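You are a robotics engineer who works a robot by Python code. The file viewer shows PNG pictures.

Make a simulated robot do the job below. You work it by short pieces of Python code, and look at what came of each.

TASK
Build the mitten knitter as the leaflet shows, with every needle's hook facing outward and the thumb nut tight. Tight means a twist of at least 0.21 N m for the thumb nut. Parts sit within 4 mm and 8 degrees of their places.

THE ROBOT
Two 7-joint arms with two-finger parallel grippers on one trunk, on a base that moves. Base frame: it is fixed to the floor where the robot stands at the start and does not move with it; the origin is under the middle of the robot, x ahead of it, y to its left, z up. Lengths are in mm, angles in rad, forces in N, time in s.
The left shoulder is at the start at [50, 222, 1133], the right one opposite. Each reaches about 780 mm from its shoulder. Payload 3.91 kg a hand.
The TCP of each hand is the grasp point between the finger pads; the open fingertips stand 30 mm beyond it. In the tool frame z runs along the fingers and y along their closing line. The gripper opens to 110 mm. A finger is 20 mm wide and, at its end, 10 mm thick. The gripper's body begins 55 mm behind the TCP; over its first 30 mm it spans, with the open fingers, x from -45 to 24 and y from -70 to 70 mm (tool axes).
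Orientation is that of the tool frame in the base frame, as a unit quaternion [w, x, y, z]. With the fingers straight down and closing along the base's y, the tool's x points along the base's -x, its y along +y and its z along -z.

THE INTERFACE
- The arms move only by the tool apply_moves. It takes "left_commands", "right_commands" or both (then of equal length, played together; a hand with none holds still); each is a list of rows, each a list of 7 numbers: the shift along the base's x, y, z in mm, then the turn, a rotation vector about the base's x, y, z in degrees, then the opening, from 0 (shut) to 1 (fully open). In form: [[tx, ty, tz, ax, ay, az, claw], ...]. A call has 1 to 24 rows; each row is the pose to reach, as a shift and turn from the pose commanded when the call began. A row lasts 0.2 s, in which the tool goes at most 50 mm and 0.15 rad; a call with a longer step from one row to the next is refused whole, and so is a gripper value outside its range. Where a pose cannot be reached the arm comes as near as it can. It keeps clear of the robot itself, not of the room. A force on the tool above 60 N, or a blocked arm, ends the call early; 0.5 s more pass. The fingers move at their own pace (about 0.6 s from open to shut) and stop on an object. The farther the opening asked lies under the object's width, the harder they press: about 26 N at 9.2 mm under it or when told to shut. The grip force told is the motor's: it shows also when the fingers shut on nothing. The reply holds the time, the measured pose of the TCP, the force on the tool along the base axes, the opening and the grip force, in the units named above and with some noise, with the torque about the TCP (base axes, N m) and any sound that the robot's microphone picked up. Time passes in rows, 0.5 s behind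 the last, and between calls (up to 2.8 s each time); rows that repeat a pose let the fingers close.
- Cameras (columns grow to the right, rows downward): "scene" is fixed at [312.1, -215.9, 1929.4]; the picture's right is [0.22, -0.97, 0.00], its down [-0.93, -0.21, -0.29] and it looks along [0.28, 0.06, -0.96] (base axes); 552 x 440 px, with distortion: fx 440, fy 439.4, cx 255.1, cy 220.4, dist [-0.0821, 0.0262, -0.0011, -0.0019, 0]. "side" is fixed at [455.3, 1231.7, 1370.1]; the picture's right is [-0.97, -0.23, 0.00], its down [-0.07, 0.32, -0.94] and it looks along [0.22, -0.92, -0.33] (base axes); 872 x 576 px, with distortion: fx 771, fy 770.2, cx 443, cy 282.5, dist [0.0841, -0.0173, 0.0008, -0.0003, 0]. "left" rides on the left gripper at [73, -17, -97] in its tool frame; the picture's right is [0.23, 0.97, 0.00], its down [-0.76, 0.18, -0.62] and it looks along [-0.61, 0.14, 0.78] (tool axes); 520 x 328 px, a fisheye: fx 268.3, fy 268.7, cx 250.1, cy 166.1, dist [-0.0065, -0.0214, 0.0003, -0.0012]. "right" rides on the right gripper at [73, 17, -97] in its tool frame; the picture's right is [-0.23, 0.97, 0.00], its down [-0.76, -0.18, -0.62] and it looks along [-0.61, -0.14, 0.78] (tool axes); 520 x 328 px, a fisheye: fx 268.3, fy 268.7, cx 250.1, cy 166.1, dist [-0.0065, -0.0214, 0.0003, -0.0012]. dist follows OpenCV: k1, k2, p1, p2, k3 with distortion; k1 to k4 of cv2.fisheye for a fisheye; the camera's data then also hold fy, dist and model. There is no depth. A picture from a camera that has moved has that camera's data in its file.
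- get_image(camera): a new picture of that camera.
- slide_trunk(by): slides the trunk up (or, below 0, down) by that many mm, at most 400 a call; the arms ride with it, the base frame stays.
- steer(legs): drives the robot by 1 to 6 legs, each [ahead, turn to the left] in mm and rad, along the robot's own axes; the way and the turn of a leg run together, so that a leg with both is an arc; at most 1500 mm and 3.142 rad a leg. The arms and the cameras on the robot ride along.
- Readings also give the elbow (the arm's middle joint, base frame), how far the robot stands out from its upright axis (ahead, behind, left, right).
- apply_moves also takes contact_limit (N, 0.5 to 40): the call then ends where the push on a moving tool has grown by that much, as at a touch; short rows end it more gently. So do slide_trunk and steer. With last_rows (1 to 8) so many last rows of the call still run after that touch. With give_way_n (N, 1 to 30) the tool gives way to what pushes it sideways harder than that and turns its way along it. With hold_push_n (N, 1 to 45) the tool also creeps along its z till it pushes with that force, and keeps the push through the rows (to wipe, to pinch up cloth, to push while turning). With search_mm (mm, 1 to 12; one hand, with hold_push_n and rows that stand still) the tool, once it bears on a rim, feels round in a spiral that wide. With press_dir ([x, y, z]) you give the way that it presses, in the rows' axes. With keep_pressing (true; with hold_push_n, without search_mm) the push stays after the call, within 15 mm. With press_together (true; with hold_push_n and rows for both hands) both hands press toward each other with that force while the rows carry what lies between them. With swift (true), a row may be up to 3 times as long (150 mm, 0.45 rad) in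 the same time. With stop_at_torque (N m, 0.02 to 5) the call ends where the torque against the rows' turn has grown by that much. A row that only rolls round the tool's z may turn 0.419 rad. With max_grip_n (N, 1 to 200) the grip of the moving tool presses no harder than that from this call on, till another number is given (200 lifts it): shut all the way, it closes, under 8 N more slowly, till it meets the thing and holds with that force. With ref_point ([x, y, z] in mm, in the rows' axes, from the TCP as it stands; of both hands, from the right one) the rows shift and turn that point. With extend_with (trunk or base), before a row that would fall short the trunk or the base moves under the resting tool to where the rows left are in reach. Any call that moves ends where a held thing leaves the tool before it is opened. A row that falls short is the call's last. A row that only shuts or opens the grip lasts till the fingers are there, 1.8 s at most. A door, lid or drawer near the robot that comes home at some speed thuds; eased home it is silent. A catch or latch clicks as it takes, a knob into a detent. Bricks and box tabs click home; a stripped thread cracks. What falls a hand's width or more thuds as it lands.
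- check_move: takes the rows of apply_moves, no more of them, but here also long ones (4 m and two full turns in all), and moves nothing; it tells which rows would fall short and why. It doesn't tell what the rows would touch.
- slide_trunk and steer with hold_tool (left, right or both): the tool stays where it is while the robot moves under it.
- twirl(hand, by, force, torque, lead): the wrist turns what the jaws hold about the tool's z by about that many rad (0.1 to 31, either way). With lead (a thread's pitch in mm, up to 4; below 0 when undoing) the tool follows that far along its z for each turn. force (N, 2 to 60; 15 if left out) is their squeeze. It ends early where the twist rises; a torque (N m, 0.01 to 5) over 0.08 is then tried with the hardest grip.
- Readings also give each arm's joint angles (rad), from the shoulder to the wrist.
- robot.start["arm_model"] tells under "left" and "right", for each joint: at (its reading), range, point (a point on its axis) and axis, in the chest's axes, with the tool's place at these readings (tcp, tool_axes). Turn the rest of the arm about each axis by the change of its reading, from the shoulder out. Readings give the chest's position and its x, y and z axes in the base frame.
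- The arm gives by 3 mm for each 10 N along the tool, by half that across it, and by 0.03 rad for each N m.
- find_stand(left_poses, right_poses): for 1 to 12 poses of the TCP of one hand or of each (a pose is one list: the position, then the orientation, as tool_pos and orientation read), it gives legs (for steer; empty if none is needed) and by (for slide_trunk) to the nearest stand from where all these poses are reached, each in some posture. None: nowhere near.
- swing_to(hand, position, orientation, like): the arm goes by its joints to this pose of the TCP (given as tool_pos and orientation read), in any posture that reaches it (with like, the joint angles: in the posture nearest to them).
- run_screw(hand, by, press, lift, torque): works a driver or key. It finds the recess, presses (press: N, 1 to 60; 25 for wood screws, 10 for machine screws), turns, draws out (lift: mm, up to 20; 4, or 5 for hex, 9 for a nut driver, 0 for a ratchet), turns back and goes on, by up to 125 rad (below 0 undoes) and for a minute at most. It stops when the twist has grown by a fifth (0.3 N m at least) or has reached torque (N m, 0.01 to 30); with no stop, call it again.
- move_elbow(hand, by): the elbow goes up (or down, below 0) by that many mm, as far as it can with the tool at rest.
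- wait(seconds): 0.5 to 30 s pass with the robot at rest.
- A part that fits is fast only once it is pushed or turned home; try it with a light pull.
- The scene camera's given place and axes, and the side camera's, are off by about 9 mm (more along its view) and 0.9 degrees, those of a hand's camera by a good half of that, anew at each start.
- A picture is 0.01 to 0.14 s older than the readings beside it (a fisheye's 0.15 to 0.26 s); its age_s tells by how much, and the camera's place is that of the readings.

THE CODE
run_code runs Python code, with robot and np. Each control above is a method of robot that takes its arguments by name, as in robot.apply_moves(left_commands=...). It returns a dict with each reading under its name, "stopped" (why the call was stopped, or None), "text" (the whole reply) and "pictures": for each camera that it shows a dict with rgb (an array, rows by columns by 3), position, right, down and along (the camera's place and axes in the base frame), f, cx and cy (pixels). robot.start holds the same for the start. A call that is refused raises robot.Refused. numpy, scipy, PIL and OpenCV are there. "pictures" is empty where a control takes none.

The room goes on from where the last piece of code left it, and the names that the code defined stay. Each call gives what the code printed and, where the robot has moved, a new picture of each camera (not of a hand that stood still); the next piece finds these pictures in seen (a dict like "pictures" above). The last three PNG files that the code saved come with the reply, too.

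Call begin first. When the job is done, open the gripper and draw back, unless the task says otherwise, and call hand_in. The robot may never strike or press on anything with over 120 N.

Request:
begin()

```text
The code runs in /workdir/runs/start0.
time_s: 0.0
left_tool_pos: [459.5, 73.5, 1048.8]
left_orientation: [0.0, 0.0, 1.0, 0.0]
left_wrist_force: [-0.1, 0.4, 0.3]
left_torque: [0.01, 0.02, 0.03]
left_gripper_width: 109.9
left_gripper_force: 0.1
left_joint angles: [1.696, 0.407, -1.395, 1.539, 1.682, -1.798, 1.155]
left_elbow: [325.0, 322.7, 1170.8]
right_tool_pos: [327.7, -330.1, 1118.2]
right_orientation: [0.0, 0.001, 1.0, 0.0]
right_wrist_force: [0.2, 0.8, 0.7]
right_torque: [0.01, -0.02, 0.0]
right_gripper_width: 110.1
right_gripper_force: 0.0
right_joint angles: [-0.126, 2.04, 0.496, 2.019, -1.0, 1.655, -2.519]
right_elbow: [86.1, -482.8, 1275.0]
trunk travel left (down, up): [-375.0, 107.0]
robot x, y, heading: [1.5, -0.6, -0.003]
stands out: [505.0, 293.0, 387.0, 557.0]
chest position: [-0.4, -0.5, 1133.6]
chest axes: [[1.0, 0.0, 0.0], [0.0, 1.0, 0.0], [0.0, 0.0, 1.0]]
at 0 s; pictures: scene, right, left, side
```

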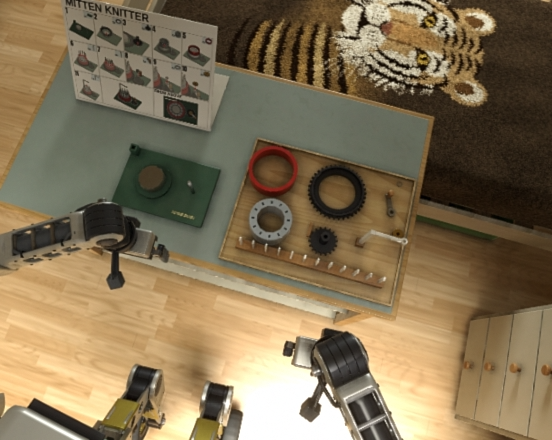

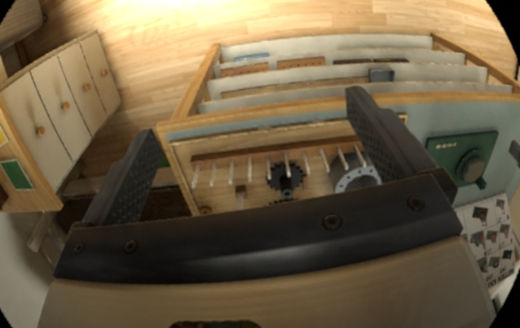

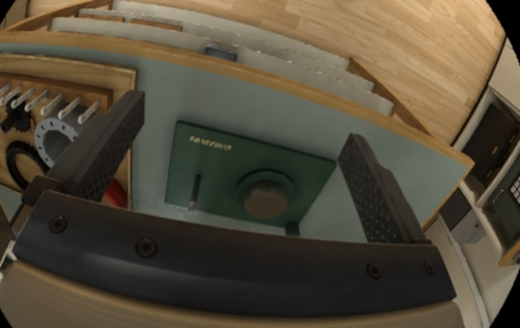

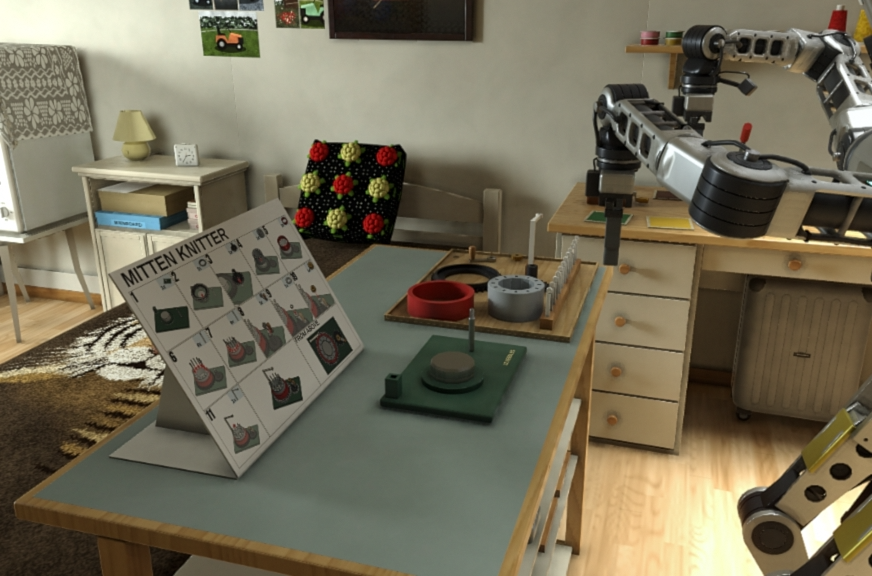

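```python
import cv2, json, time
from PIL import Image
st=robot.start
for k,v in st.items():
    if k not in('pictures','text','arm_model'): print(k,v)
print(json.dumps(st['arm_model'],default=lambda o:np.array(o).tolist()))
for k,p in st['pictures'].items():
    print(k,{a:(b if a!='rgb' else b.shape) for a,b in p.items()})
def crop(p,box,s,name):
    rgb=p['rgb'] if isinstance(p,dict) else p
    x0,y0,x1,y1=box
    im=cv2.resize(np.ascontiguousarray(rgb[y0:y1,x0:x1]),None,fx=s,fy=s,interpolation=cv2.INTER_CUBIC)
    Image.fromarray(im).save(name)
P=st['pictures']
crop(P['scene'],(50,0,250,140),6,'a.png')
crop(P['scene'],(200,120,440,320),5,'b.png')
crop(P['side'],(360,190,630,440),4,'c.png')
```

```text
stopped None
time_s 0.0
left_tool_pos [459.5, 73.5, 1048.8]
left_orientation [0.0, 0.0, 1.0, 0.0]
left_wrist_force [-0.1, 0.4, 0.3]
left_torque [0.01, 0.02, 0.03]
left_gripper_width 109.9
left_gripper_force 0.1
left_joint angles [1.696, 0.407, -1.395, 1.539, 1.682, -1.798, 1.155]
left_elbow [325.0, 322.7, 1170.8]
right_tool_pos [327.7, -330.1, 1118.2]
right_orientation [0.0, 0.001, 1.0, 0.0]
right_wrist_force [0.2, 0.8, 0.7]
right_torque [0.01, -0.02, 0.0]
right_gripper_width 110.1
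right_gripper_force 0.0
right_joint angles [-0.126, 2.04, 0.496, 2.019, -1.0, 1.655, -2.519]
right_elbow [86.1, -482.8, 1275.0]
trunk travel left (down, up) [-375.0, 107.0]
robot x, y, heading [1.5, -0.6, -0.003]
stands out [505.0, 293.0, 387.0, 557.0]
chest position [-0.4, -0.5, 1133.6]
chest axes [[1.0, 0.0, 0.0], [0.0, 1.0, 0.0], [0.0, 0.0, 1.0]]
{"left": {"at": [1.69611, 0.40666, -1.39522, 1.53886, 1.6818, -1.79839, 1.15541], "range": [[-1.15192, 2.96706], [-0.40143, 2.56563], [-2.56563, 2.56563], [0.03491, 2.51327], [-2.86234, 2.86234], [-2.00713, 2.00713], [-3.00197, 3.00197]], "point": [[50.0, 157.8, 0.0], [50.0, 222.2, 0.0], [131.4, 257.6, 10.3], [328.5, 321.9, 38.6], [382.7, 248.2, 61.6], [459.8, 73.7, 105.7], [459.8, 73.7, 50.7]], "axis": [[0.0, -1.0, 0.0], [-0.125, 0.0, 0.9922], [-0.9112, -0.3956, -0.1148], [0.1917, -0.1604, -0.9683], [-0.3935, 0.8912, -0.2256], [-0.9148, -0.4039, 0.0003], [0.0003, 0.0, 1.0]], "slides": [false, false, false, false, false, false, false], "tcp": [459.7, 73.7, -84.3], "tool_axes": [[-1.0, -0.0003, 0.0003], [-0.0003, 1.0, 0.0], [-0.0003, 0.0, -1.0]]}, "right": {"at": [-0.12619, 2.03994, 0.49498, 2.0197, -1.00042, 1.6551, -2.51938], "range": [[-1.15192, 2.96706], [-0.40143, 2.56563], [-2.56563, 2.56563], [0.03491, 2.51327], [-2.86234, 2.86234], [-2.00713, 2.00713], [-3.00197, 3.00197]], "point": [[50.0, -157.8, 0.0], [50.0, -222.2, 0.0], [55.1, -301.9, 40.1], [85.5, -483.4, 139.7], [169.2, -444.1, 158.2], [327.8, -330.4, 174.7], [327.8, -330.4, 119.7]], "axis": [[0.0, -1.0, 0.0], [-0.992, 0.0, 0.1259], [0.0569, -0.8919, 0.4486], [-0.3723, 0.3979, 0.8385], [0.8098, 0.5806, 0.0841], [-0.5826, 0.8127, -0.0005], [0.0001, -0.0005, -1.0]], "slides": [false, false, false, false, false, false, false], "tcp": [327.8, -330.5, -15.3], "tool_axes":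 [[-1.0, 0.0003, -0.0001], [0.0003, 1.0, -0.0005], [0.0001, -0.0005, -1.0]]}}
scene {'position': array([ 312.1, -215.9, 1929.4]), 'right': array([ 0.2244, -0.9745,  0.    ]), 'down': array([-0.9333, -0.2149, -0.2877]), 'along': array([ 0.2803,  0.0645, -0.9577]), 'f': 440.0, 'cx': 255.1, 'cy': 220.4, 'fy': 439.4, 'dist': array([-0.0821,  0.0262, -0.0011, -0.0019,  0.    ]), 'model': 'radial', 'age_s': 0.097, 'rgb': (440, 552, 3)}
right {'position': array([ 255.1, -314.4, 1215.2]), 'right': array([2.277e-01, 9.738e-01, 1.000e-04]), 'down': array([ 0.7612, -0.1781,  0.6236]), 'along': array([ 0.6073, -0.1419, -0.7817]), 'f': 268.3, 'cx': 250.1, 'cy': 166.1, 'fy': 268.7, 'dist': array([-0.0065, -0.0214,  0.0003, -0.0012]), 'model': 'fisheye', 'age_s': 0.24, 'rgb': (328, 520, 3)}
left {'position': array([ 387.7,   57.1, 1146.5]), 'right': array([-2.269e-01,  9.739e-01, -6.000e-04]), 'down': array([0.7619, 0.1779, 0.6227]), 'along': array([ 0.6065,  0.1408, -0.7824]), 'f': 268.3, 'cx': 250.1, 'cy': 166.1, 'fy': 268.7, 'dist': array([-0.0065, -0.0214,  0.0003, -0.0012]), 'model': 'fisheye', 'age_s': 0.253, 'rgb': (328, 520, 3)}
side {'position': array([ 455.3, 1231.7, 1370.1]), 'right': array([-0.9736, -0.2281,  0.    ]), 'down': array([-0.0749,  0.3198, -0.9445]), 'along': array([ 0.2154, -0.9196, -0.3285]), 'f': 771.0, 'cx': 443.0, 'cy': 282.5, 'fy': 770.2, 'dist': array([ 0.0841, -0.0173,  0.0008, -0.0003,  0.    ]), 'model': 'radial', 'age_s': 0.115, 'rgb': (576, 872, 3)}
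at 0 s; pictures: a.png, b.png, c.png
```

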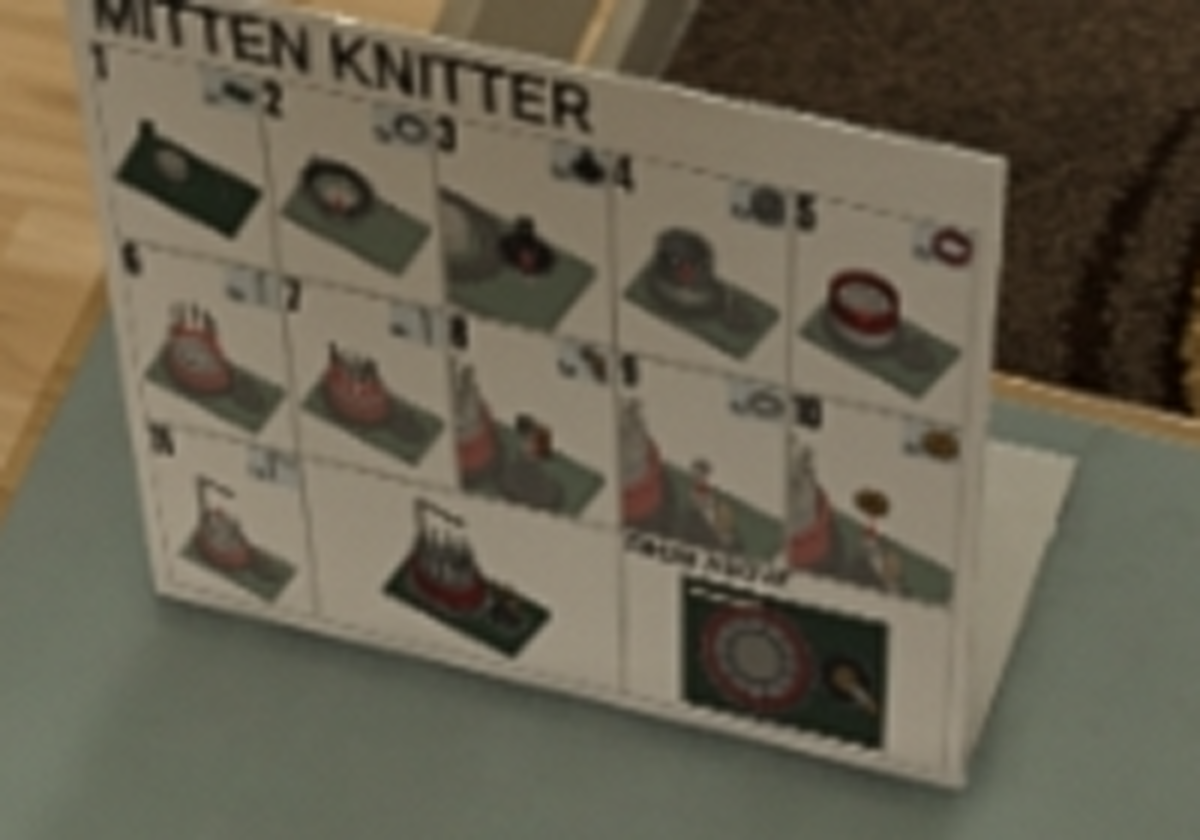

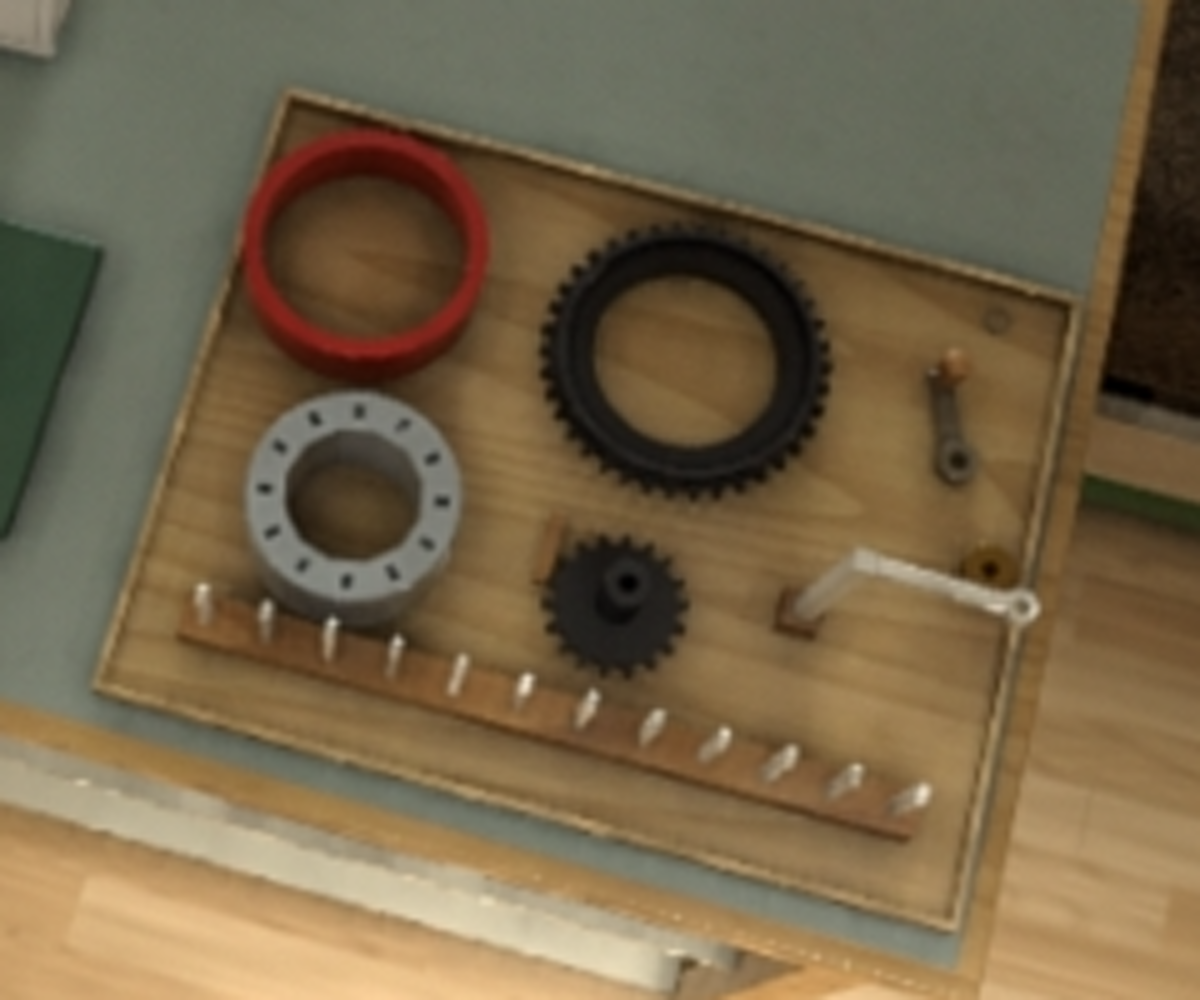

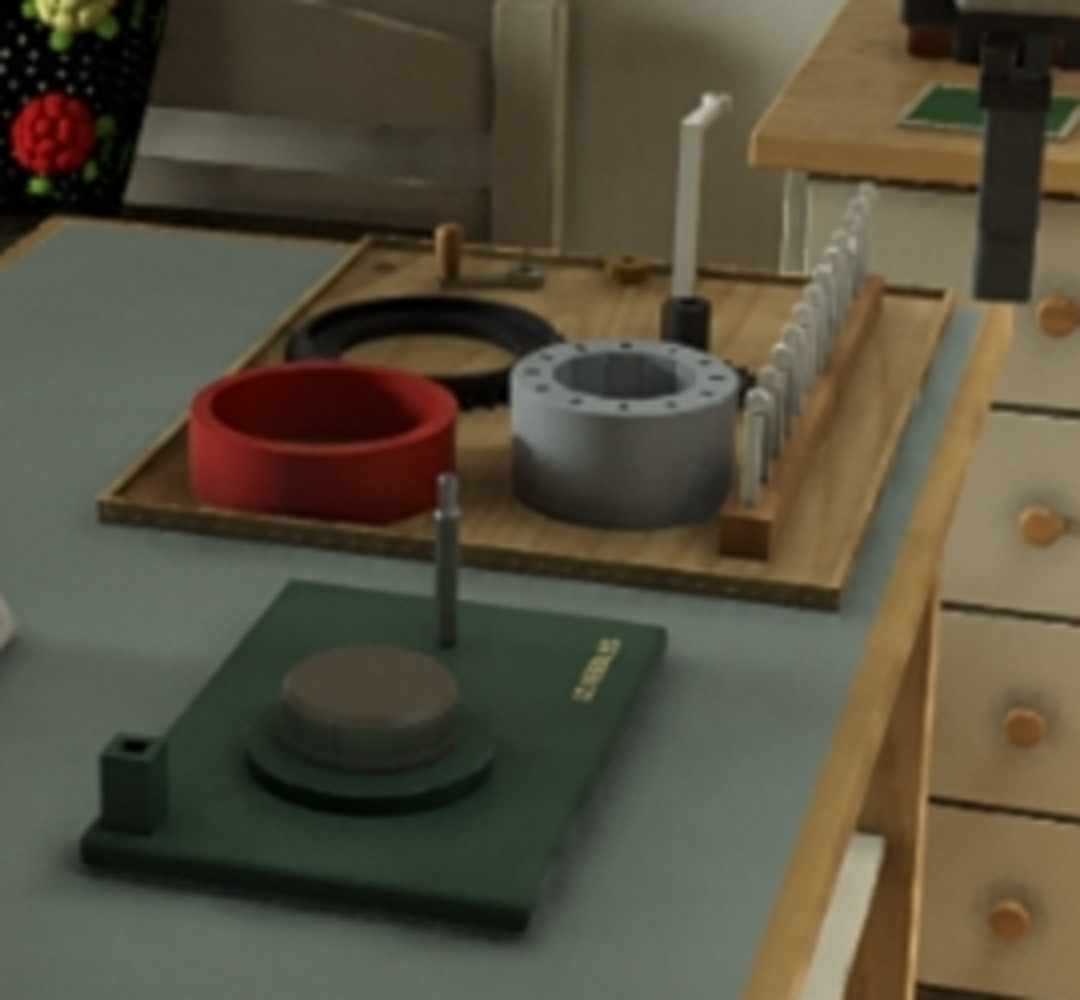

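```python
from scipy.spatial.transform import Rotation as Rot
from scipy.optimize import least_squares
np.set_printoptions(precision=2,suppress=True,linewidth=160)
def Kof(p): return np.array([[p['f'],0,p['cx']],[0,p.get('fy',p['f']),p['cy']],[0,0,1.]])
def Rof(p):
    R=np.array([p['right'],p['down'],p['along']],float)
    U,S,Vt=np.linalg.svd(R); return U@Vt
def proj(p,X):
    X=np.atleast_2d(np.array(X,float)); c=(X-np.array(p['position']))@Rof(p).T
    d=np.array(p['dist'],float)
    if p['model']=='fisheye':
        r=np.hypot(c[:,0],c[:,1]); th=np.arctan2(r,c[:,2])
        td=th*(1+d[0]*th**2+d[1]*th**4+d[2]*th**6+d[3]*th**8)
        s=td/np.maximum(r,1e-9); x=c[:,0]*s; y=c[:,1]*s
    else:
        a=c[:,0]/c[:,2]; b=c[:,1]/c[:,2]; r2=a*a+b*b
        k=1+d[0]*r2+d[1]*r2**2+d[4]*r2**3
        x=a*k+2*d[2]*a*b+d[3]*(r2+2*a*a); y=b*k+d[2]*(r2+2*b*b)+2*d[3]*a*b
    return np.stack([x*p['f']+p['cx'],y*p['fy']+p['cy']],1)
def ray(p,uv):
    uv=np.atleast_2d(np.array(uv,float)); d=np.array(p['dist'],float)
    if p['model']=='fisheye':
        x=(uv[:,0]-p['cx'])/p['f']; y=(uv[:,1]-p['cy'])/p['fy']; td=np.hypot(x,y); th=td.copy()
        for i in range(20):
            f=th*(1+d[0]*th**2+d[1]*th**4+d[2]*th**6+d[3]*th**8)-td
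            df=1+3*d[0]*th**2+5*d[1]*th**4+7*d[2]*th**6+9*d[3]*th**8
            th=th-f/df
        s=np.sin(th)/np.maximum(td,1e-9); c=np.stack([x*s,y*s,np.cos(th)],1)
    else:
        n=cv2.undistortPoints(uv.reshape(-1,1,2),Kof(p),d).reshape(-1,2)
        c=np.c_[n,np.ones(len(n))]; c/=np.linalg.norm(c,axis=1)[:,None]
    return c@Rof(p)
def onz(p,uv,z):
    r=ray(p,uv); o=np.array(p['position']); t=(z-o[2])/r[:,2]; return o+r*t[:,None]
def tri(obs):
    A=np.zeros((3,3)); b=np.zeros(3)
    for p,uv in obs:
        r=ray(p,uv)[0]; M=np.eye(3)-np.outer(r,r); A+=M; b+=M@np.array(p['position'])
    X=np.linalg.solve(A,b)
    return X,[float(np.round(np.linalg.norm(proj(p,X)[0]-np.array(uv)),2)) for p,uv in obs]
def un(box,s,x,y): return (box[0]+(x+.5)/s-.5, box[1]+(y+.5)/s-.5)
sc,sd=P['scene'],P['side']
B=lambda x,y:un((200,120),5,x,y); C=lambda x,y:un((360,190),4,x,y)
for n,a,b in [('tray far left',B(288,92),C(100,500)),('tray near left',B(96,688),C(838,592)),('tray near right',B(957,925),C(950,290)),('tray far right',B(1080,297),C(367,238)),
  ('cyl top',B(353,494),C(625,376)),('red top',B(365,245),C(324,407)),('guide top',B(860,558),C(692,122)),('guide eye',B(1022,606),C(715,100)),('knob',B(955,360),C(448,228)),('nut',B(990,566),C(628,265)),('needle0',B(205,588),C(760,392)),('needle11',B(922,790),C(868,187)),
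  ('hub',(151.5,177),C(370,686)),('post',(189.5,182),C(447,477)),('sock',(133,147),C(134,745)),('plate nr',(202,227),C(666,630)),('plate fr',(220.5,169),C(293,582)),
  ('leaf bl',un((50,0),6,158,592),(237,477)),('leaf br',un((50,0),6,962,785),(364,348)),('leaf tr',un((50,0),6,1005,158),(279,199))]:
    print(n,*tri([(sc,a),(sd,b)]))
crop(P['scene'],(90,120,240,250),7,'a.png')
crop(P['side'],(100,190,380,490),4,'b.png')
```

```text
tray far left [877.36 -92.34 820.52] [1.51, 2.17]
tray near left [523.5  -72.04 816.87] [1.3, 1.9]
tray near right [ 497.25 -524.04  822.61] [0.09, 0.1]
tray far right [ 849.47 -542.78  824.76] [0.15, 0.16]
cyl top [ 637.66 -180.43  874.1 ] [1.16, 1.51]
red top [ 781.45 -156.09  854.  ] [1.53, 2.05]
guide top [ 638.42 -421.61  940.86] [0.62, 0.66]
guide eye [ 634.73 -502.21  933.72] [0.62, 0.64]
knob [ 784.49 -472.56  855.47] [0.47, 0.53]
nut [ 684.69 -512.93  828.25] [0.09, 0.1]
needle0 [ 568.11 -121.2   892.41] [0.81, 1.09]
needle11 [ 545.2  -478.11  894.51] [0.12, 0.13]
hub [688.47 151.32 852.54] [2.05, 3.46]
post [680.8   37.7  898.61] [2.09, 3.13]
sock [761.86 226.49 853.95] [2.33, 4.19]
plate nr [592.55  -8.95 817.92] [1.51, 2.3]
plate fr [762.61 -15.79 820.81] [1.46, 2.2]
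leaf bl [896.54 462.15 809.97] [2.57, 5.92]
leaf br [874.16  44.83 810.84] [1.03, 1.63]
leaf tr [1018.98   39.83 1070.86] [0.88, 1.2]
at 0 s; pictures: a.png, b.png
```

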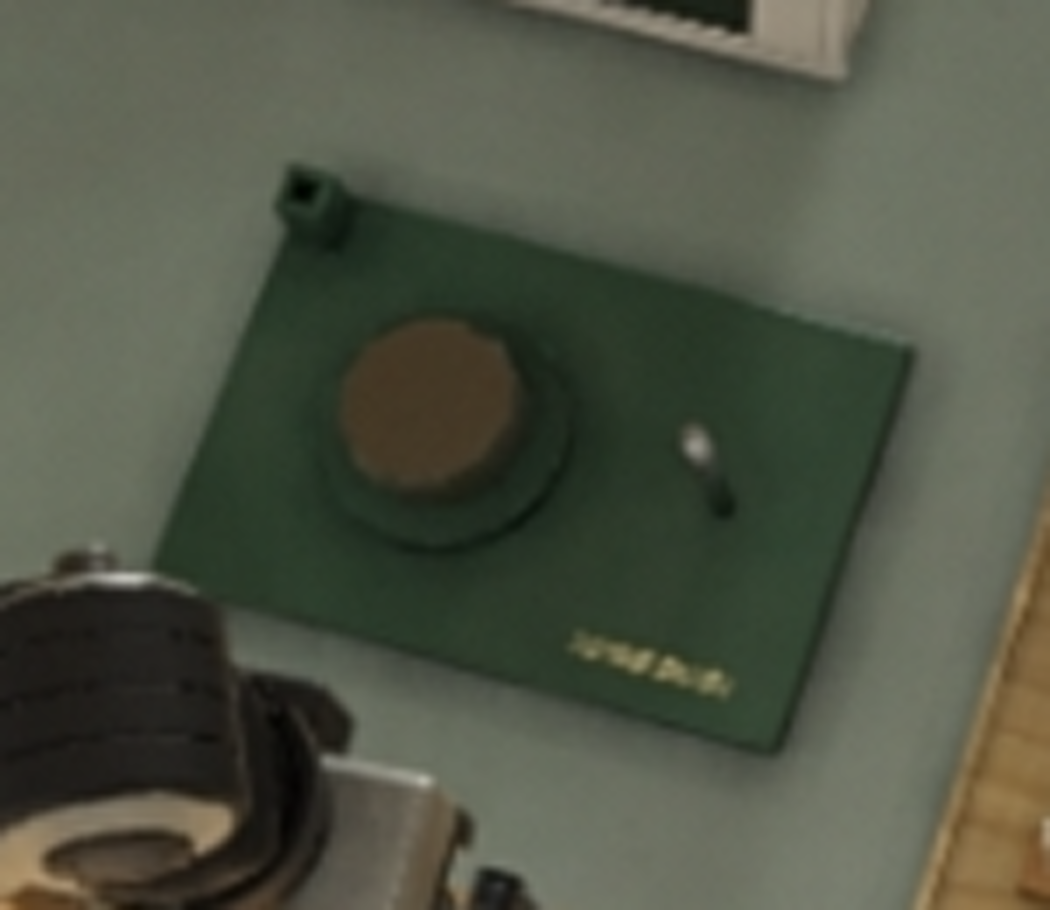

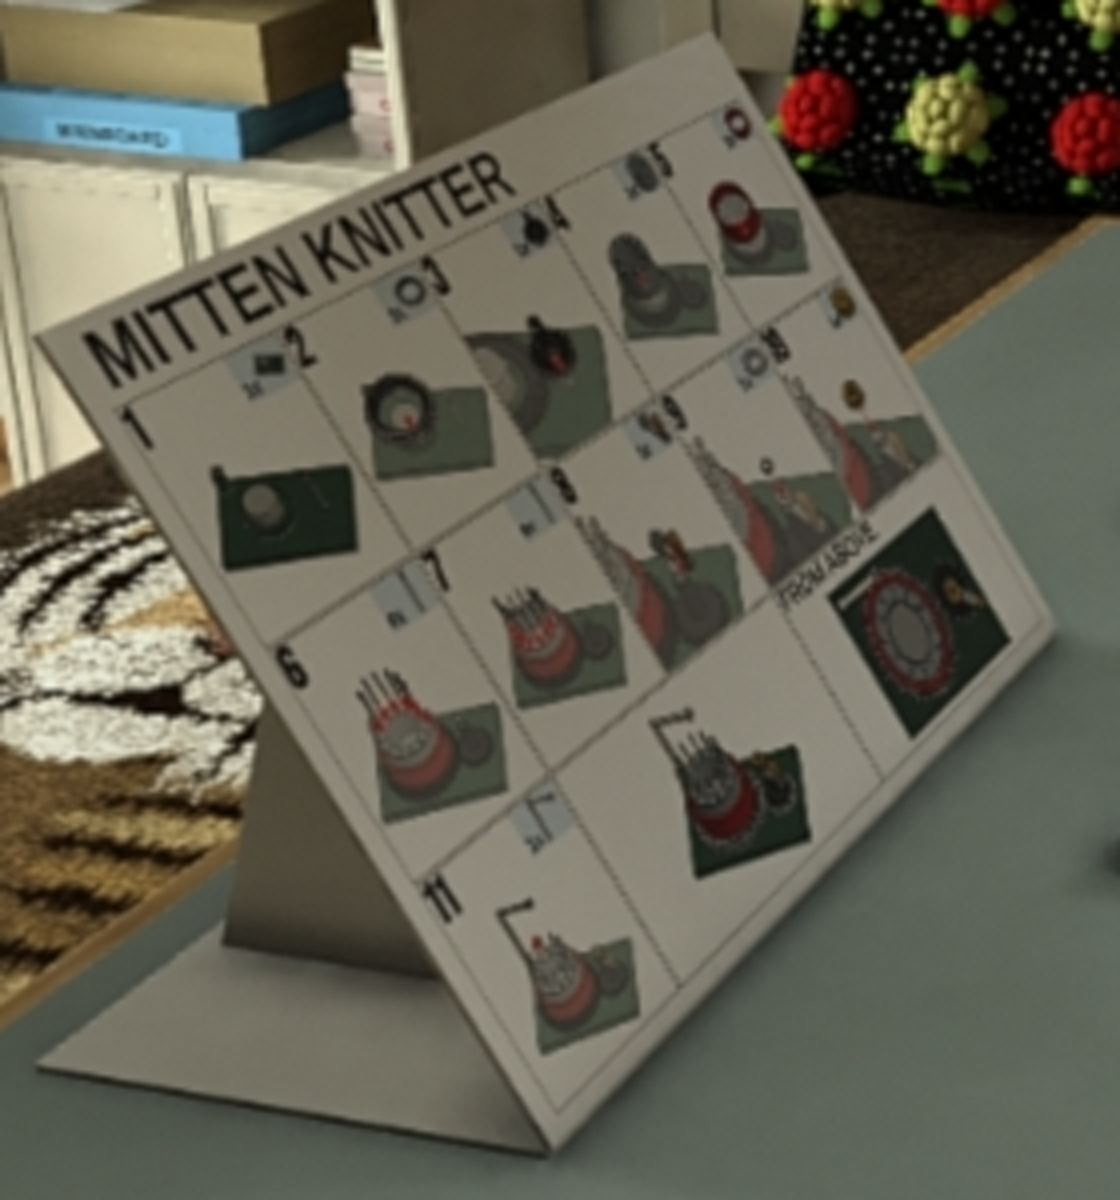

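```python
crop(P['scene'],(0,200,400,440),3,'a.png')
crop(P['side'],(480,200,872,576),3,'b.png')
print(tri([(sc,(146,378)),(sd,(775,505))]))
print(onz(sc,[(217,384),(146,366)],700),onz(sc,[(217,384),(146,366)],300))
print(onz(sc,[(100,247),(200,273),(300,298),(393,319),(433,117),(215,66),(0,220)],810))
q=[0,0,1,0]
print(robot.find_stand(right_poses=[[780,-156,850]+q,[690,150,850]+q,[690,150,1000]+q]))
print(robot.find_stand(right_poses=[[780,-156,850]+q,[780,-472,850]+q]))
print(robot.find_stand(left_poses=[[780,-156,850]+q,[690,150,850]+q,[690,150,1000]+q]))
```

```text
(array([175.95,  67.55, 621.15]), [2.54, 4.79])
[[ 206.93 -136.76  700.  ]
 [ 207.59   60.31  700.  ]] [[ 172.71 -111.01  300.  ]
 [ 173.59  150.18  300.  ]]
[[ 476.71  240.61  810.  ]
 [ 470.24  -34.28  810.  ]
 [ 465.   -297.5   810.  ]
 [ 464.4  -537.9   810.  ]
 [1063.14 -575.85  810.  ]
 [1084.78   85.15  810.  ]
 [ 484.86  535.16  810.  ]]
{'stopped': None, 'text': 'legs: [[0.0, 0.321], [237.2, 0.0], [0.0, -0.059]]\nby: 0.0', 'legs': [[0.0, 0.321], [237.2, 0.0], [0.0, -0.059]], 'by': 0.0, 'pictures': {}}
{'stopped': None, 'text': 'legs: [[0.0, -0.321], [237.2, 0.0], [0.0, 0.845]]\nby: 0.0', 'legs': [[0.0, -0.321], [237.2, 0.0], [0.0, 0.845]], 'by': 0.0, 'pictures': {}}
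{'stopped': None, 'text': 'legs: [[0.0, -0.321], [237.2, 0.0], [0.0, -0.202]]\nby: -100.0', 'legs': [[0.0, -0.321], [237.2, 0.0], [0.0, -0.202]], 'by': -100.0, 'pictures': {}}
at 0 s; pictures: scene, side, a.png, b.png
```

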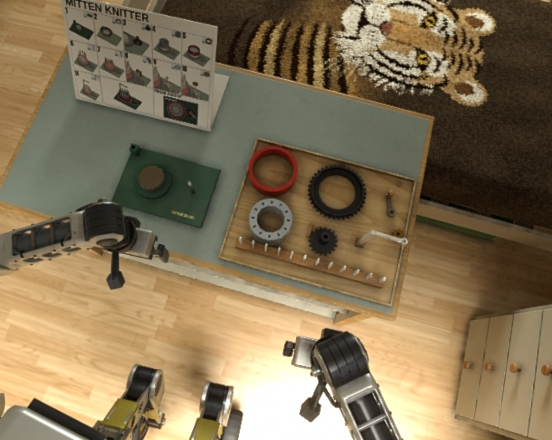

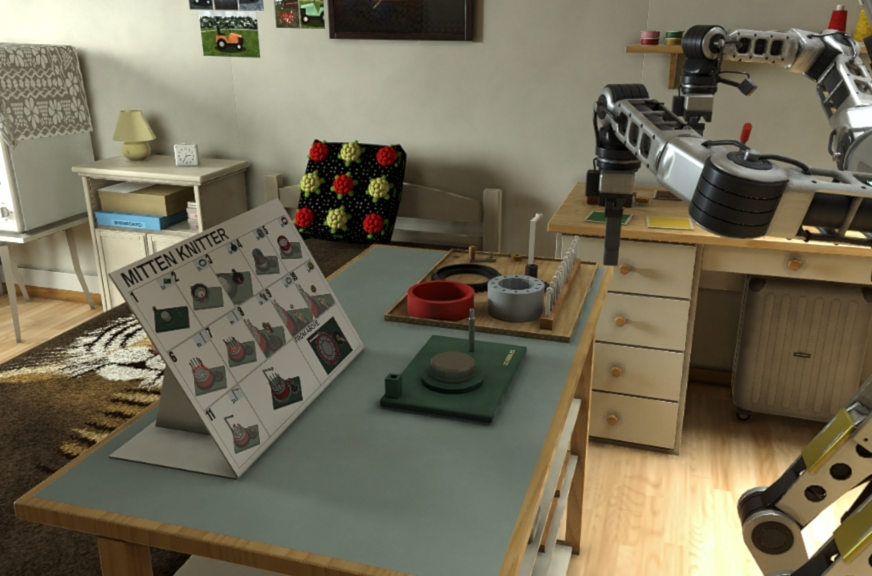

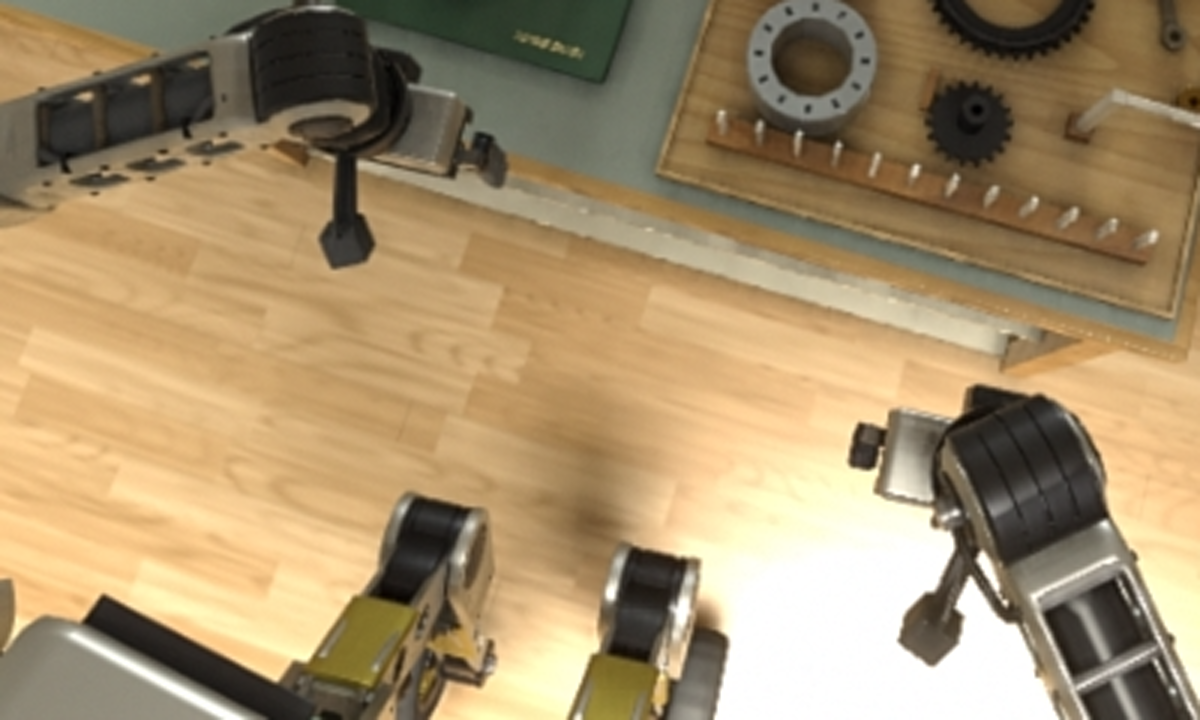

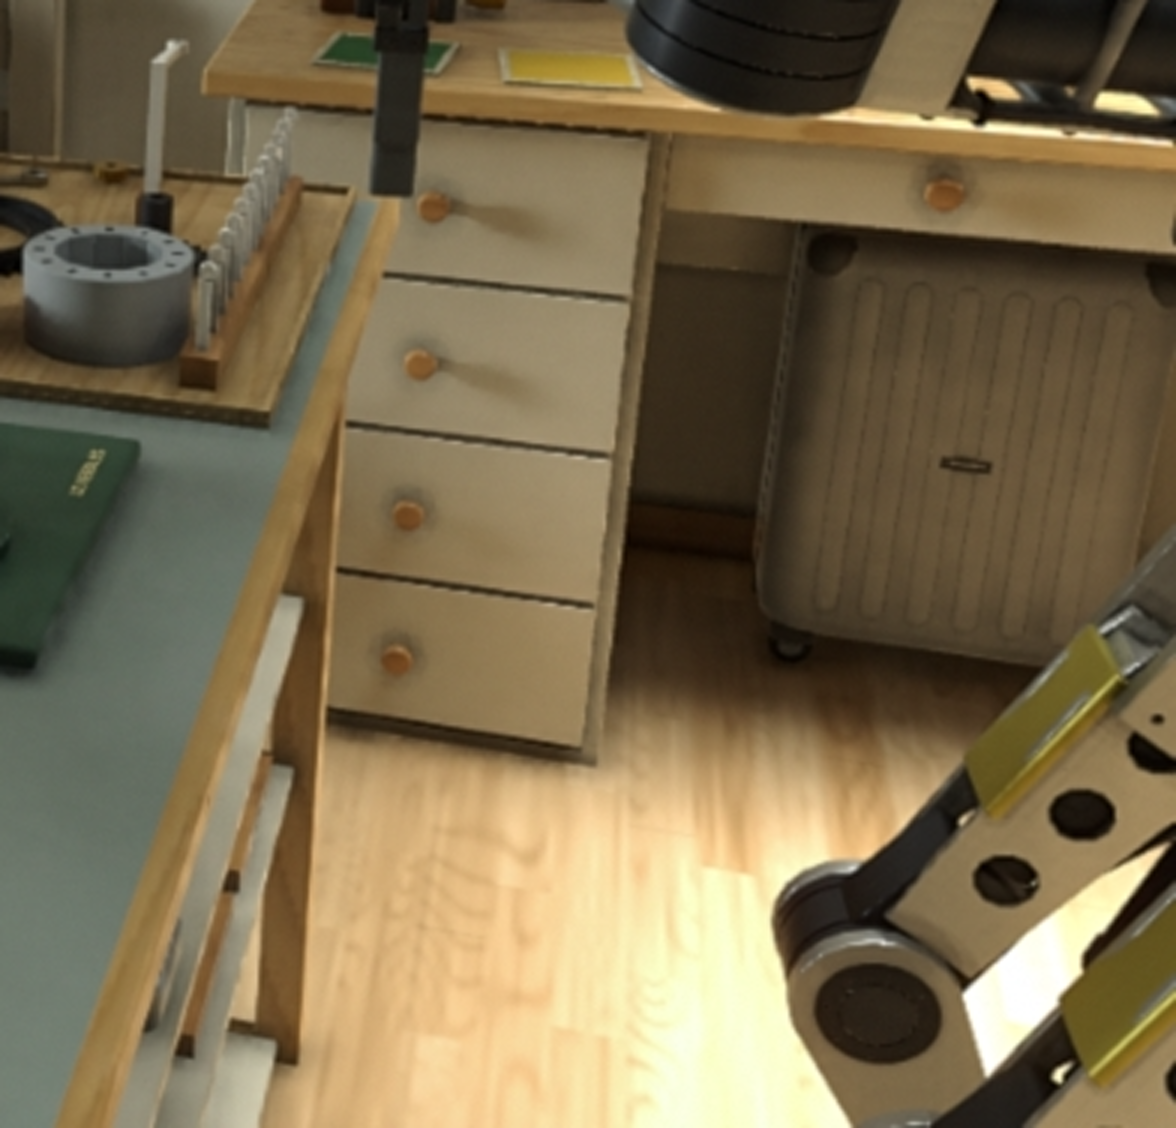

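```python
print(tri([(sc,(217,392)),(sd,un((480,200),3,835,885))]))
print(tri([(sc,un((0,200),3,1010,368)),(sd,un((480,200),3,300,1060))]))
print(tri([(sc,un((0,200),3,1045,335)),(sd,un((480,200),3,303,600))]))
AM=robot.start['arm_model']
def fk(hand,q,chest=None,axes=None):
    m=AM[hand]; T=np.eye(4); pts=[]
    for i in range(7):
        a=np.array(m['axis'][i],float); a/=np.linalg.norm(a); p=np.array(m['point'][i],float)
        pts.append(T[:3,:3]@p+T[:3,3])
        R=Rot.from_rotvec(a*(q[i]-m['at'][i])).as_matrix()
        Ti=np.eye(4); Ti[:3,:3]=R; Ti[:3,3]=p-R@p; T=T@Ti
    pos=T[:3,:3]@np.array(m['tcp'])+T[:3,3]; R=T[:3,:3]@np.array(m['tool_axes']).T
    pts=np.array(pts)
    if chest is not None:
        A=np.eye(3) if axes is None else np.array(axes).T
        pos=A@pos+chest; R=A@R; pts=pts@A.T+chest
    return pos,R,pts
for h in('left','right'):
    pos,R,pts=fk(h,st[h+'_joint angles'],np.array(st['chest position']))
    print(pos,R,pts)
    print(max(np.linalg.norm(fk(h,[0,0,0,e,0,0,0])[2][5]-fk(h,[0,0,0,e,0,0,0])[2][1]) for e in np.linspace(.035,1,20)))
    print(fk(h,[0]*7))
```

```text
(array([ 167.8 , -130.28,  510.4 ]), [0.05, 0.09])
(array([ 500.45, -528.74,   10.43]), [1.36, 2.28])
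(array([ 507.7 , -483.59,  482.19]), [1.86, 2.56])
[ 459.31   73.21 1049.32] [[-1. -0. -0.]
 [-0.  1. -0.]
 [ 0. -0. -1.]] [[  49.6   157.3  1133.6 ]
 [  49.6   221.7  1133.6 ]
 [ 130.99  257.13 1143.89]
 [ 328.07  321.5  1172.17]
 [ 382.28  247.81 1195.19]
 [ 459.41   73.33 1239.32]
 [ 459.41   73.3  1184.32]]
587.0202560344428
(array([  49.99,  222.44, -775.65]), array([[-1.,  0., -0.],
       [ 0.,  1.,  0.],
       [ 0.,  0., -1.]]), array([[  50.  ,  157.8 ,    0.  ],
       [  50.  ,  222.2 ,    0.  ],
       [  50.05,  222.26,  -89.36],
       [  70.05,  222.22, -297.65],
       [  50.12,  222.29, -389.85],
       [  50.05,  222.38, -585.65],
       [  50.05,  222.41, -640.65]]))
[ 327.57 -330.9  1118.71] [[-1.  0.  0.]
 [ 0.  1.  0.]
 [-0.  0. -1.]] [[  49.6  -158.3  1133.6 ]
 [  49.6  -222.7  1133.6 ]
 [  54.69 -302.4  1173.71]
 [  85.07 -483.88 1273.34]
 [ 168.75 -444.6  1291.96]
 [ 327.34 -330.92 1308.71]
 [ 327.4  -330.89 1253.71]]
587.0241376126736
(array([  49.97, -222.26, -775.66]), array([[-1., -0.,  0.],
       [-0.,  1., -0.],
       [-0., -0., -1.]]), array([[  50.  , -157.8 ,    0.  ],
       [  50.  , -222.2 ,    0.  ],
       [  50.01, -222.22,  -89.37],
       [  70.  , -222.2 , -297.66],
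       [  50.  , -222.19, -389.82],
       [  49.97, -222.19, -585.66],
       [  49.97, -222.22, -640.66]]))
at 0 s; pictures: none, as the robot has not moved
```

```python
S=dict(robot.start); CL={'left':1.0,'right':1.0}; LOG=[]
def upd(r):
    for k,v in r.items():
        if k!='pictures': S[k]=v
    LOG.append({k:v for k,v in r.items() if k!='pictures'})
    return r
def q2R(q): return Rot.from_quat([q[1],q[2],q[3],q[0]]).as_matrix()
def R2q(R):
    q=Rot.from_matrix(R).as_quat(); return [float(q[3]),float(q[0]),float(q[1]),float(q[2])]
def pose(h): return np.array(S[h+'_tool_pos'],float),q2R(S[h+'_orientation'])
RD=np.diag([-1.,1,-1])
def rx(d): return Rot.from_euler('x',d,degrees=True).as_matrix()
def ry(d): return Rot.from_euler('y',d,degrees=True).as_matrix()
def rz(d): return Rot.from_euler('z',d,degrees=True).as_matrix()
def ori(yaw=0,pitch=0,roll=0): return rz(yaw)@ry(-pitch)@rx(roll)@RD
def show(h):
    p,R=pose(h); e=Rot.from_matrix(R@RD).as_euler('ZYX',degrees=True)*[1,-1,1]
    print(h,'t',S['time_s'],'p',p,'ypr',e,'F',S[h+'_wrist_force'],'T',S[h+'_torque'],'w',S[h+'_gripper_width'],'g',S[h+'_gripper_force'],'stop',S.get('stopped'))
    print('   q',S[h+'_joint angles'],'elb',S[h+'_elbow'],'base',S['robot x, y, heading'],'chest',S['chest position'])
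def mkrows(h,pos,R,claw,step=35,astep=0.11):
    p0,R0=pose(h)
    d=np.zeros(3) if pos is None else np.array(pos,float)-p0
    rv=np.zeros(3) if R is None else Rot.from_matrix(R@R0.T).as_rotvec()
    n=int(max(1,np.ceil(np.linalg.norm(d)/step),np.ceil(np.linalg.norm(rv)/astep)))
    return d,rv,n
def chk(h,pos=None,R=None):
    d,rv,n=mkrows(h,pos,R,None); n=min(n,24)
    rows=[list(d*(i+1)/n)+list(np.degrees(rv)*(i+1)/n)+[CL[h]] for i in range(n)]
    return robot.check_move(**{h+'_commands':[[float(x) for x in r] for r in rows]})['text']
def act(h,rows,**kw):
    rows=[[float(x) for x in r] for r in rows]
    r=upd(robot.apply_moves(**{h+'_commands':rows},**kw)); CL[h]=rows[-1][6]
    return r
def go(h,pos=None,R=None,claw=None,step=35,astep=0.11,hold=1,**kw):
    c=CL[h] if claw is None else claw
    while True:
        d,rv,n=mkrows(h,pos,R,c,step,astep)
        m=min(n,24-hold)
        rows=[list(d*(i+1)/n)+list(np.degrees(rv)*(i+1)/n)+[c] for i in range(m)]
        rows+= [rows[-1]]*hold
        p0=pose(h)[0]
        r=act(h,rows,**kw)
        if r['stopped']: print('STOP:',r['stopped']); return r
        if m==n: return r
        if np.linalg.norm(pose(h)[0]-p0-np.array(rows[-1][:3]))>15: print('short!',r['text']); return r
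def img(c):
    r=robot.get_image(camera=c); upd({k:v for k,v in r.items()}); return r['pictures'][c]
r=upd(robot.steer(legs=[[190,0]])); print(r['text'])
```

```text
time_s: 1.8
left_tool_pos: [648.6, 73.4, 1048.7]
left_orientation: [0.0, 0.001, 1.0, 0.0]
left_wrist_force: [0.7, 0.8, 0.2]
left_torque: [-0.01, 0.04, -0.03]
left_gripper_width: 109.9
left_gripper_force: 0.1
left_joint angles: [1.696, 0.407, -1.395, 1.539, 1.682, -1.798, 1.155]
left_elbow: [517.8, 321.2, 1173.4]
right_tool_pos: [517.3, -331.1, 1117.6]
right_orientation: [0.0, 0.001, 1.0, 0.0]
right_wrist_force: [0.3, 0.4, 0.3]
right_torque: [-0.04, 0.01, 0.0]
right_gripper_width: 110.1
right_gripper_force: 0.1
right_joint angles: [-0.126, 2.04, 0.496, 2.019, -1.0, 1.655, -2.519]
right_elbow: [270.6, -481.7, 1274.5]
trunk travel left (down, up): [-375.0, 107.0]
robot x, y, heading: [188.0, 0.9, -0.002]
stands out: [505.0, 293.0, 387.0, 557.0]
chest position: [190.1, -0.7, 1133.8]
chest axes: [[1.0, -0.0019, -0.0003], [0.0019, 1.0, 0.0], [0.0003, 0.0, 1.0]]
at 2 s; pictures: scene, right, left, side
```

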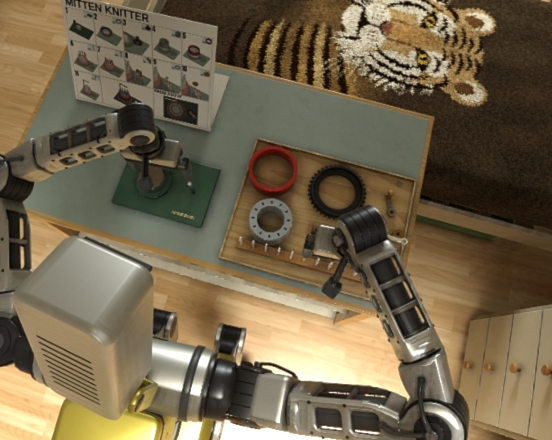

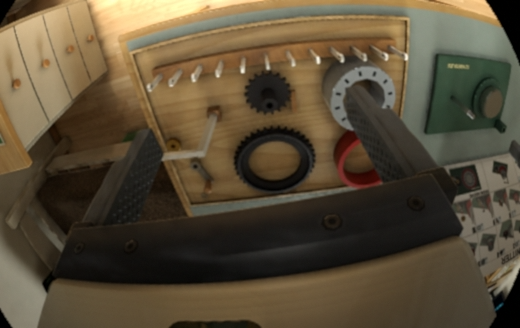

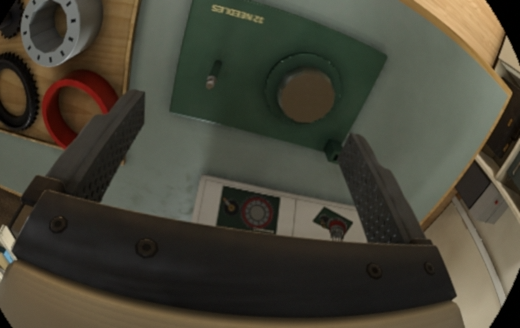

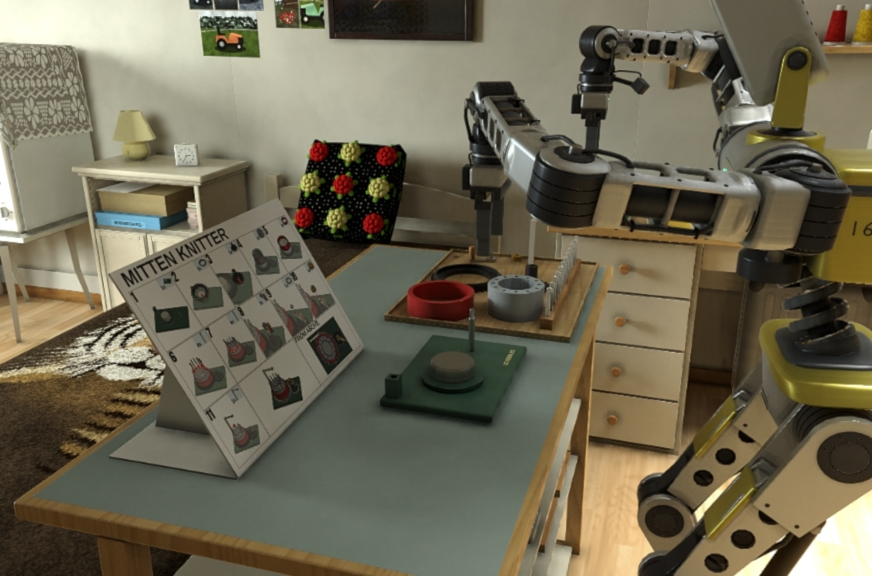

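```python
BL=np.array([896.5,462,810]);BR=np.array([874.2,44.8,810.8]);TR=np.array([1019,39.8,1070.9])
lu=(BR-BL)/np.linalg.norm(BR-BL); lv=(TR-BR); lv-=lu*(lv@lu); lv/=np.linalg.norm(lv); ln=np.cross(lu,lv); print(ln)
def planeview(p,O,U,V,w,h,s,name=None,interp=cv2.INTER_CUBIC):
    xs,ys=np.meshgrid((np.arange(int(w*s))+.5)/s,(np.arange(int(h*s))+.5)/s)
    X=np.array(O)+xs[...,None]*np.array(U)+ys[...,None]*np.array(V)
    uv=proj(p,X.reshape(-1,3)).reshape(xs.shape+(2,)).astype(np.float32)
    im=cv2.remap(p['rgb'],uv[...,0],uv[...,1],interp)
    if name: Image.fromarray(im).save(name)
    return im
def leaf(p,u0,v0,w,h,s,name=None): # u from left, v from top
    return planeview(p,BL+lv*(297-v0)+lu*u0,lu,-lv,w,h,s,name)
def leafpose(u,v,d):
    return BL+lv*(297-v)+lu*u+ln*d
T=leafpose(200,150,140); print(T)
print(chk('left',T,ori(0,35)))
```

```text
[-0.87  0.05  0.49]
[ 835.13  265.37 1006.93]
every row is in reach
at 2 s; pictures: scene, side
```

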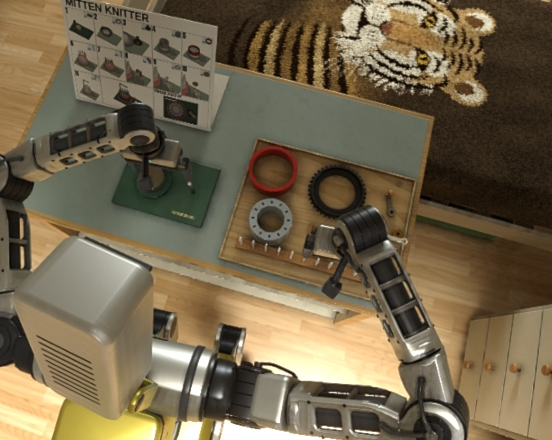

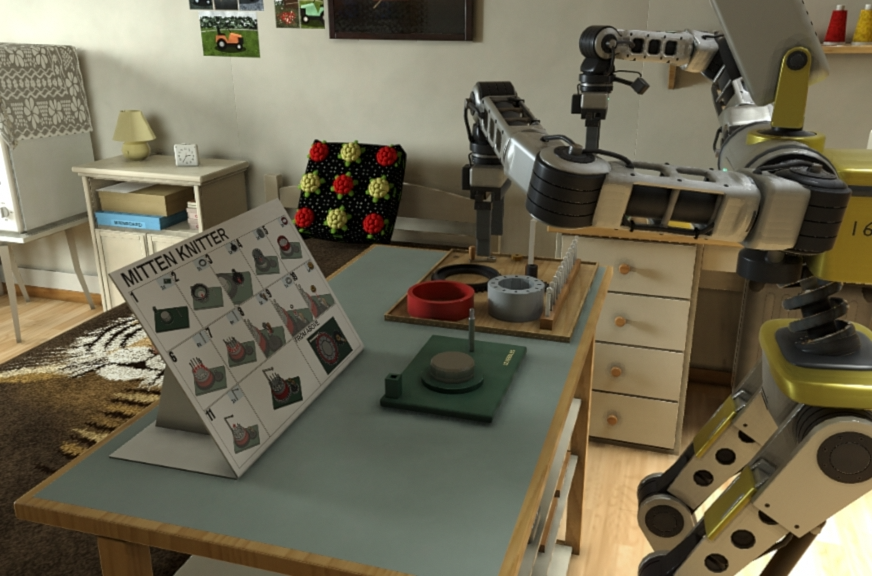

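```python
go('left',leafpose(200,110,130),ori(0,35)); show('left')
p=img('left'); LF=[p]
leaf(p,-10,-10,440,317,3,'a.png');
```

```text
left t 4.1 p [ 863.7  263.8 1036.4] ypr [-0.04 35.02  0.13] F [0.3, -0.6, 0.4] T [0.0, 0.0, 0.0] w 109.9 g 0.2 stop None
   q [1.632, 0.618, -1.452, 1.1, 1.253, -1.19, 0.515] elb [491.7, 378.7, 1145.7] base [190.7, -0.3, -0.005] chest [189.2, -0.8, 1127.9]
at 4 s; pictures: scene, left, side, a.png
```

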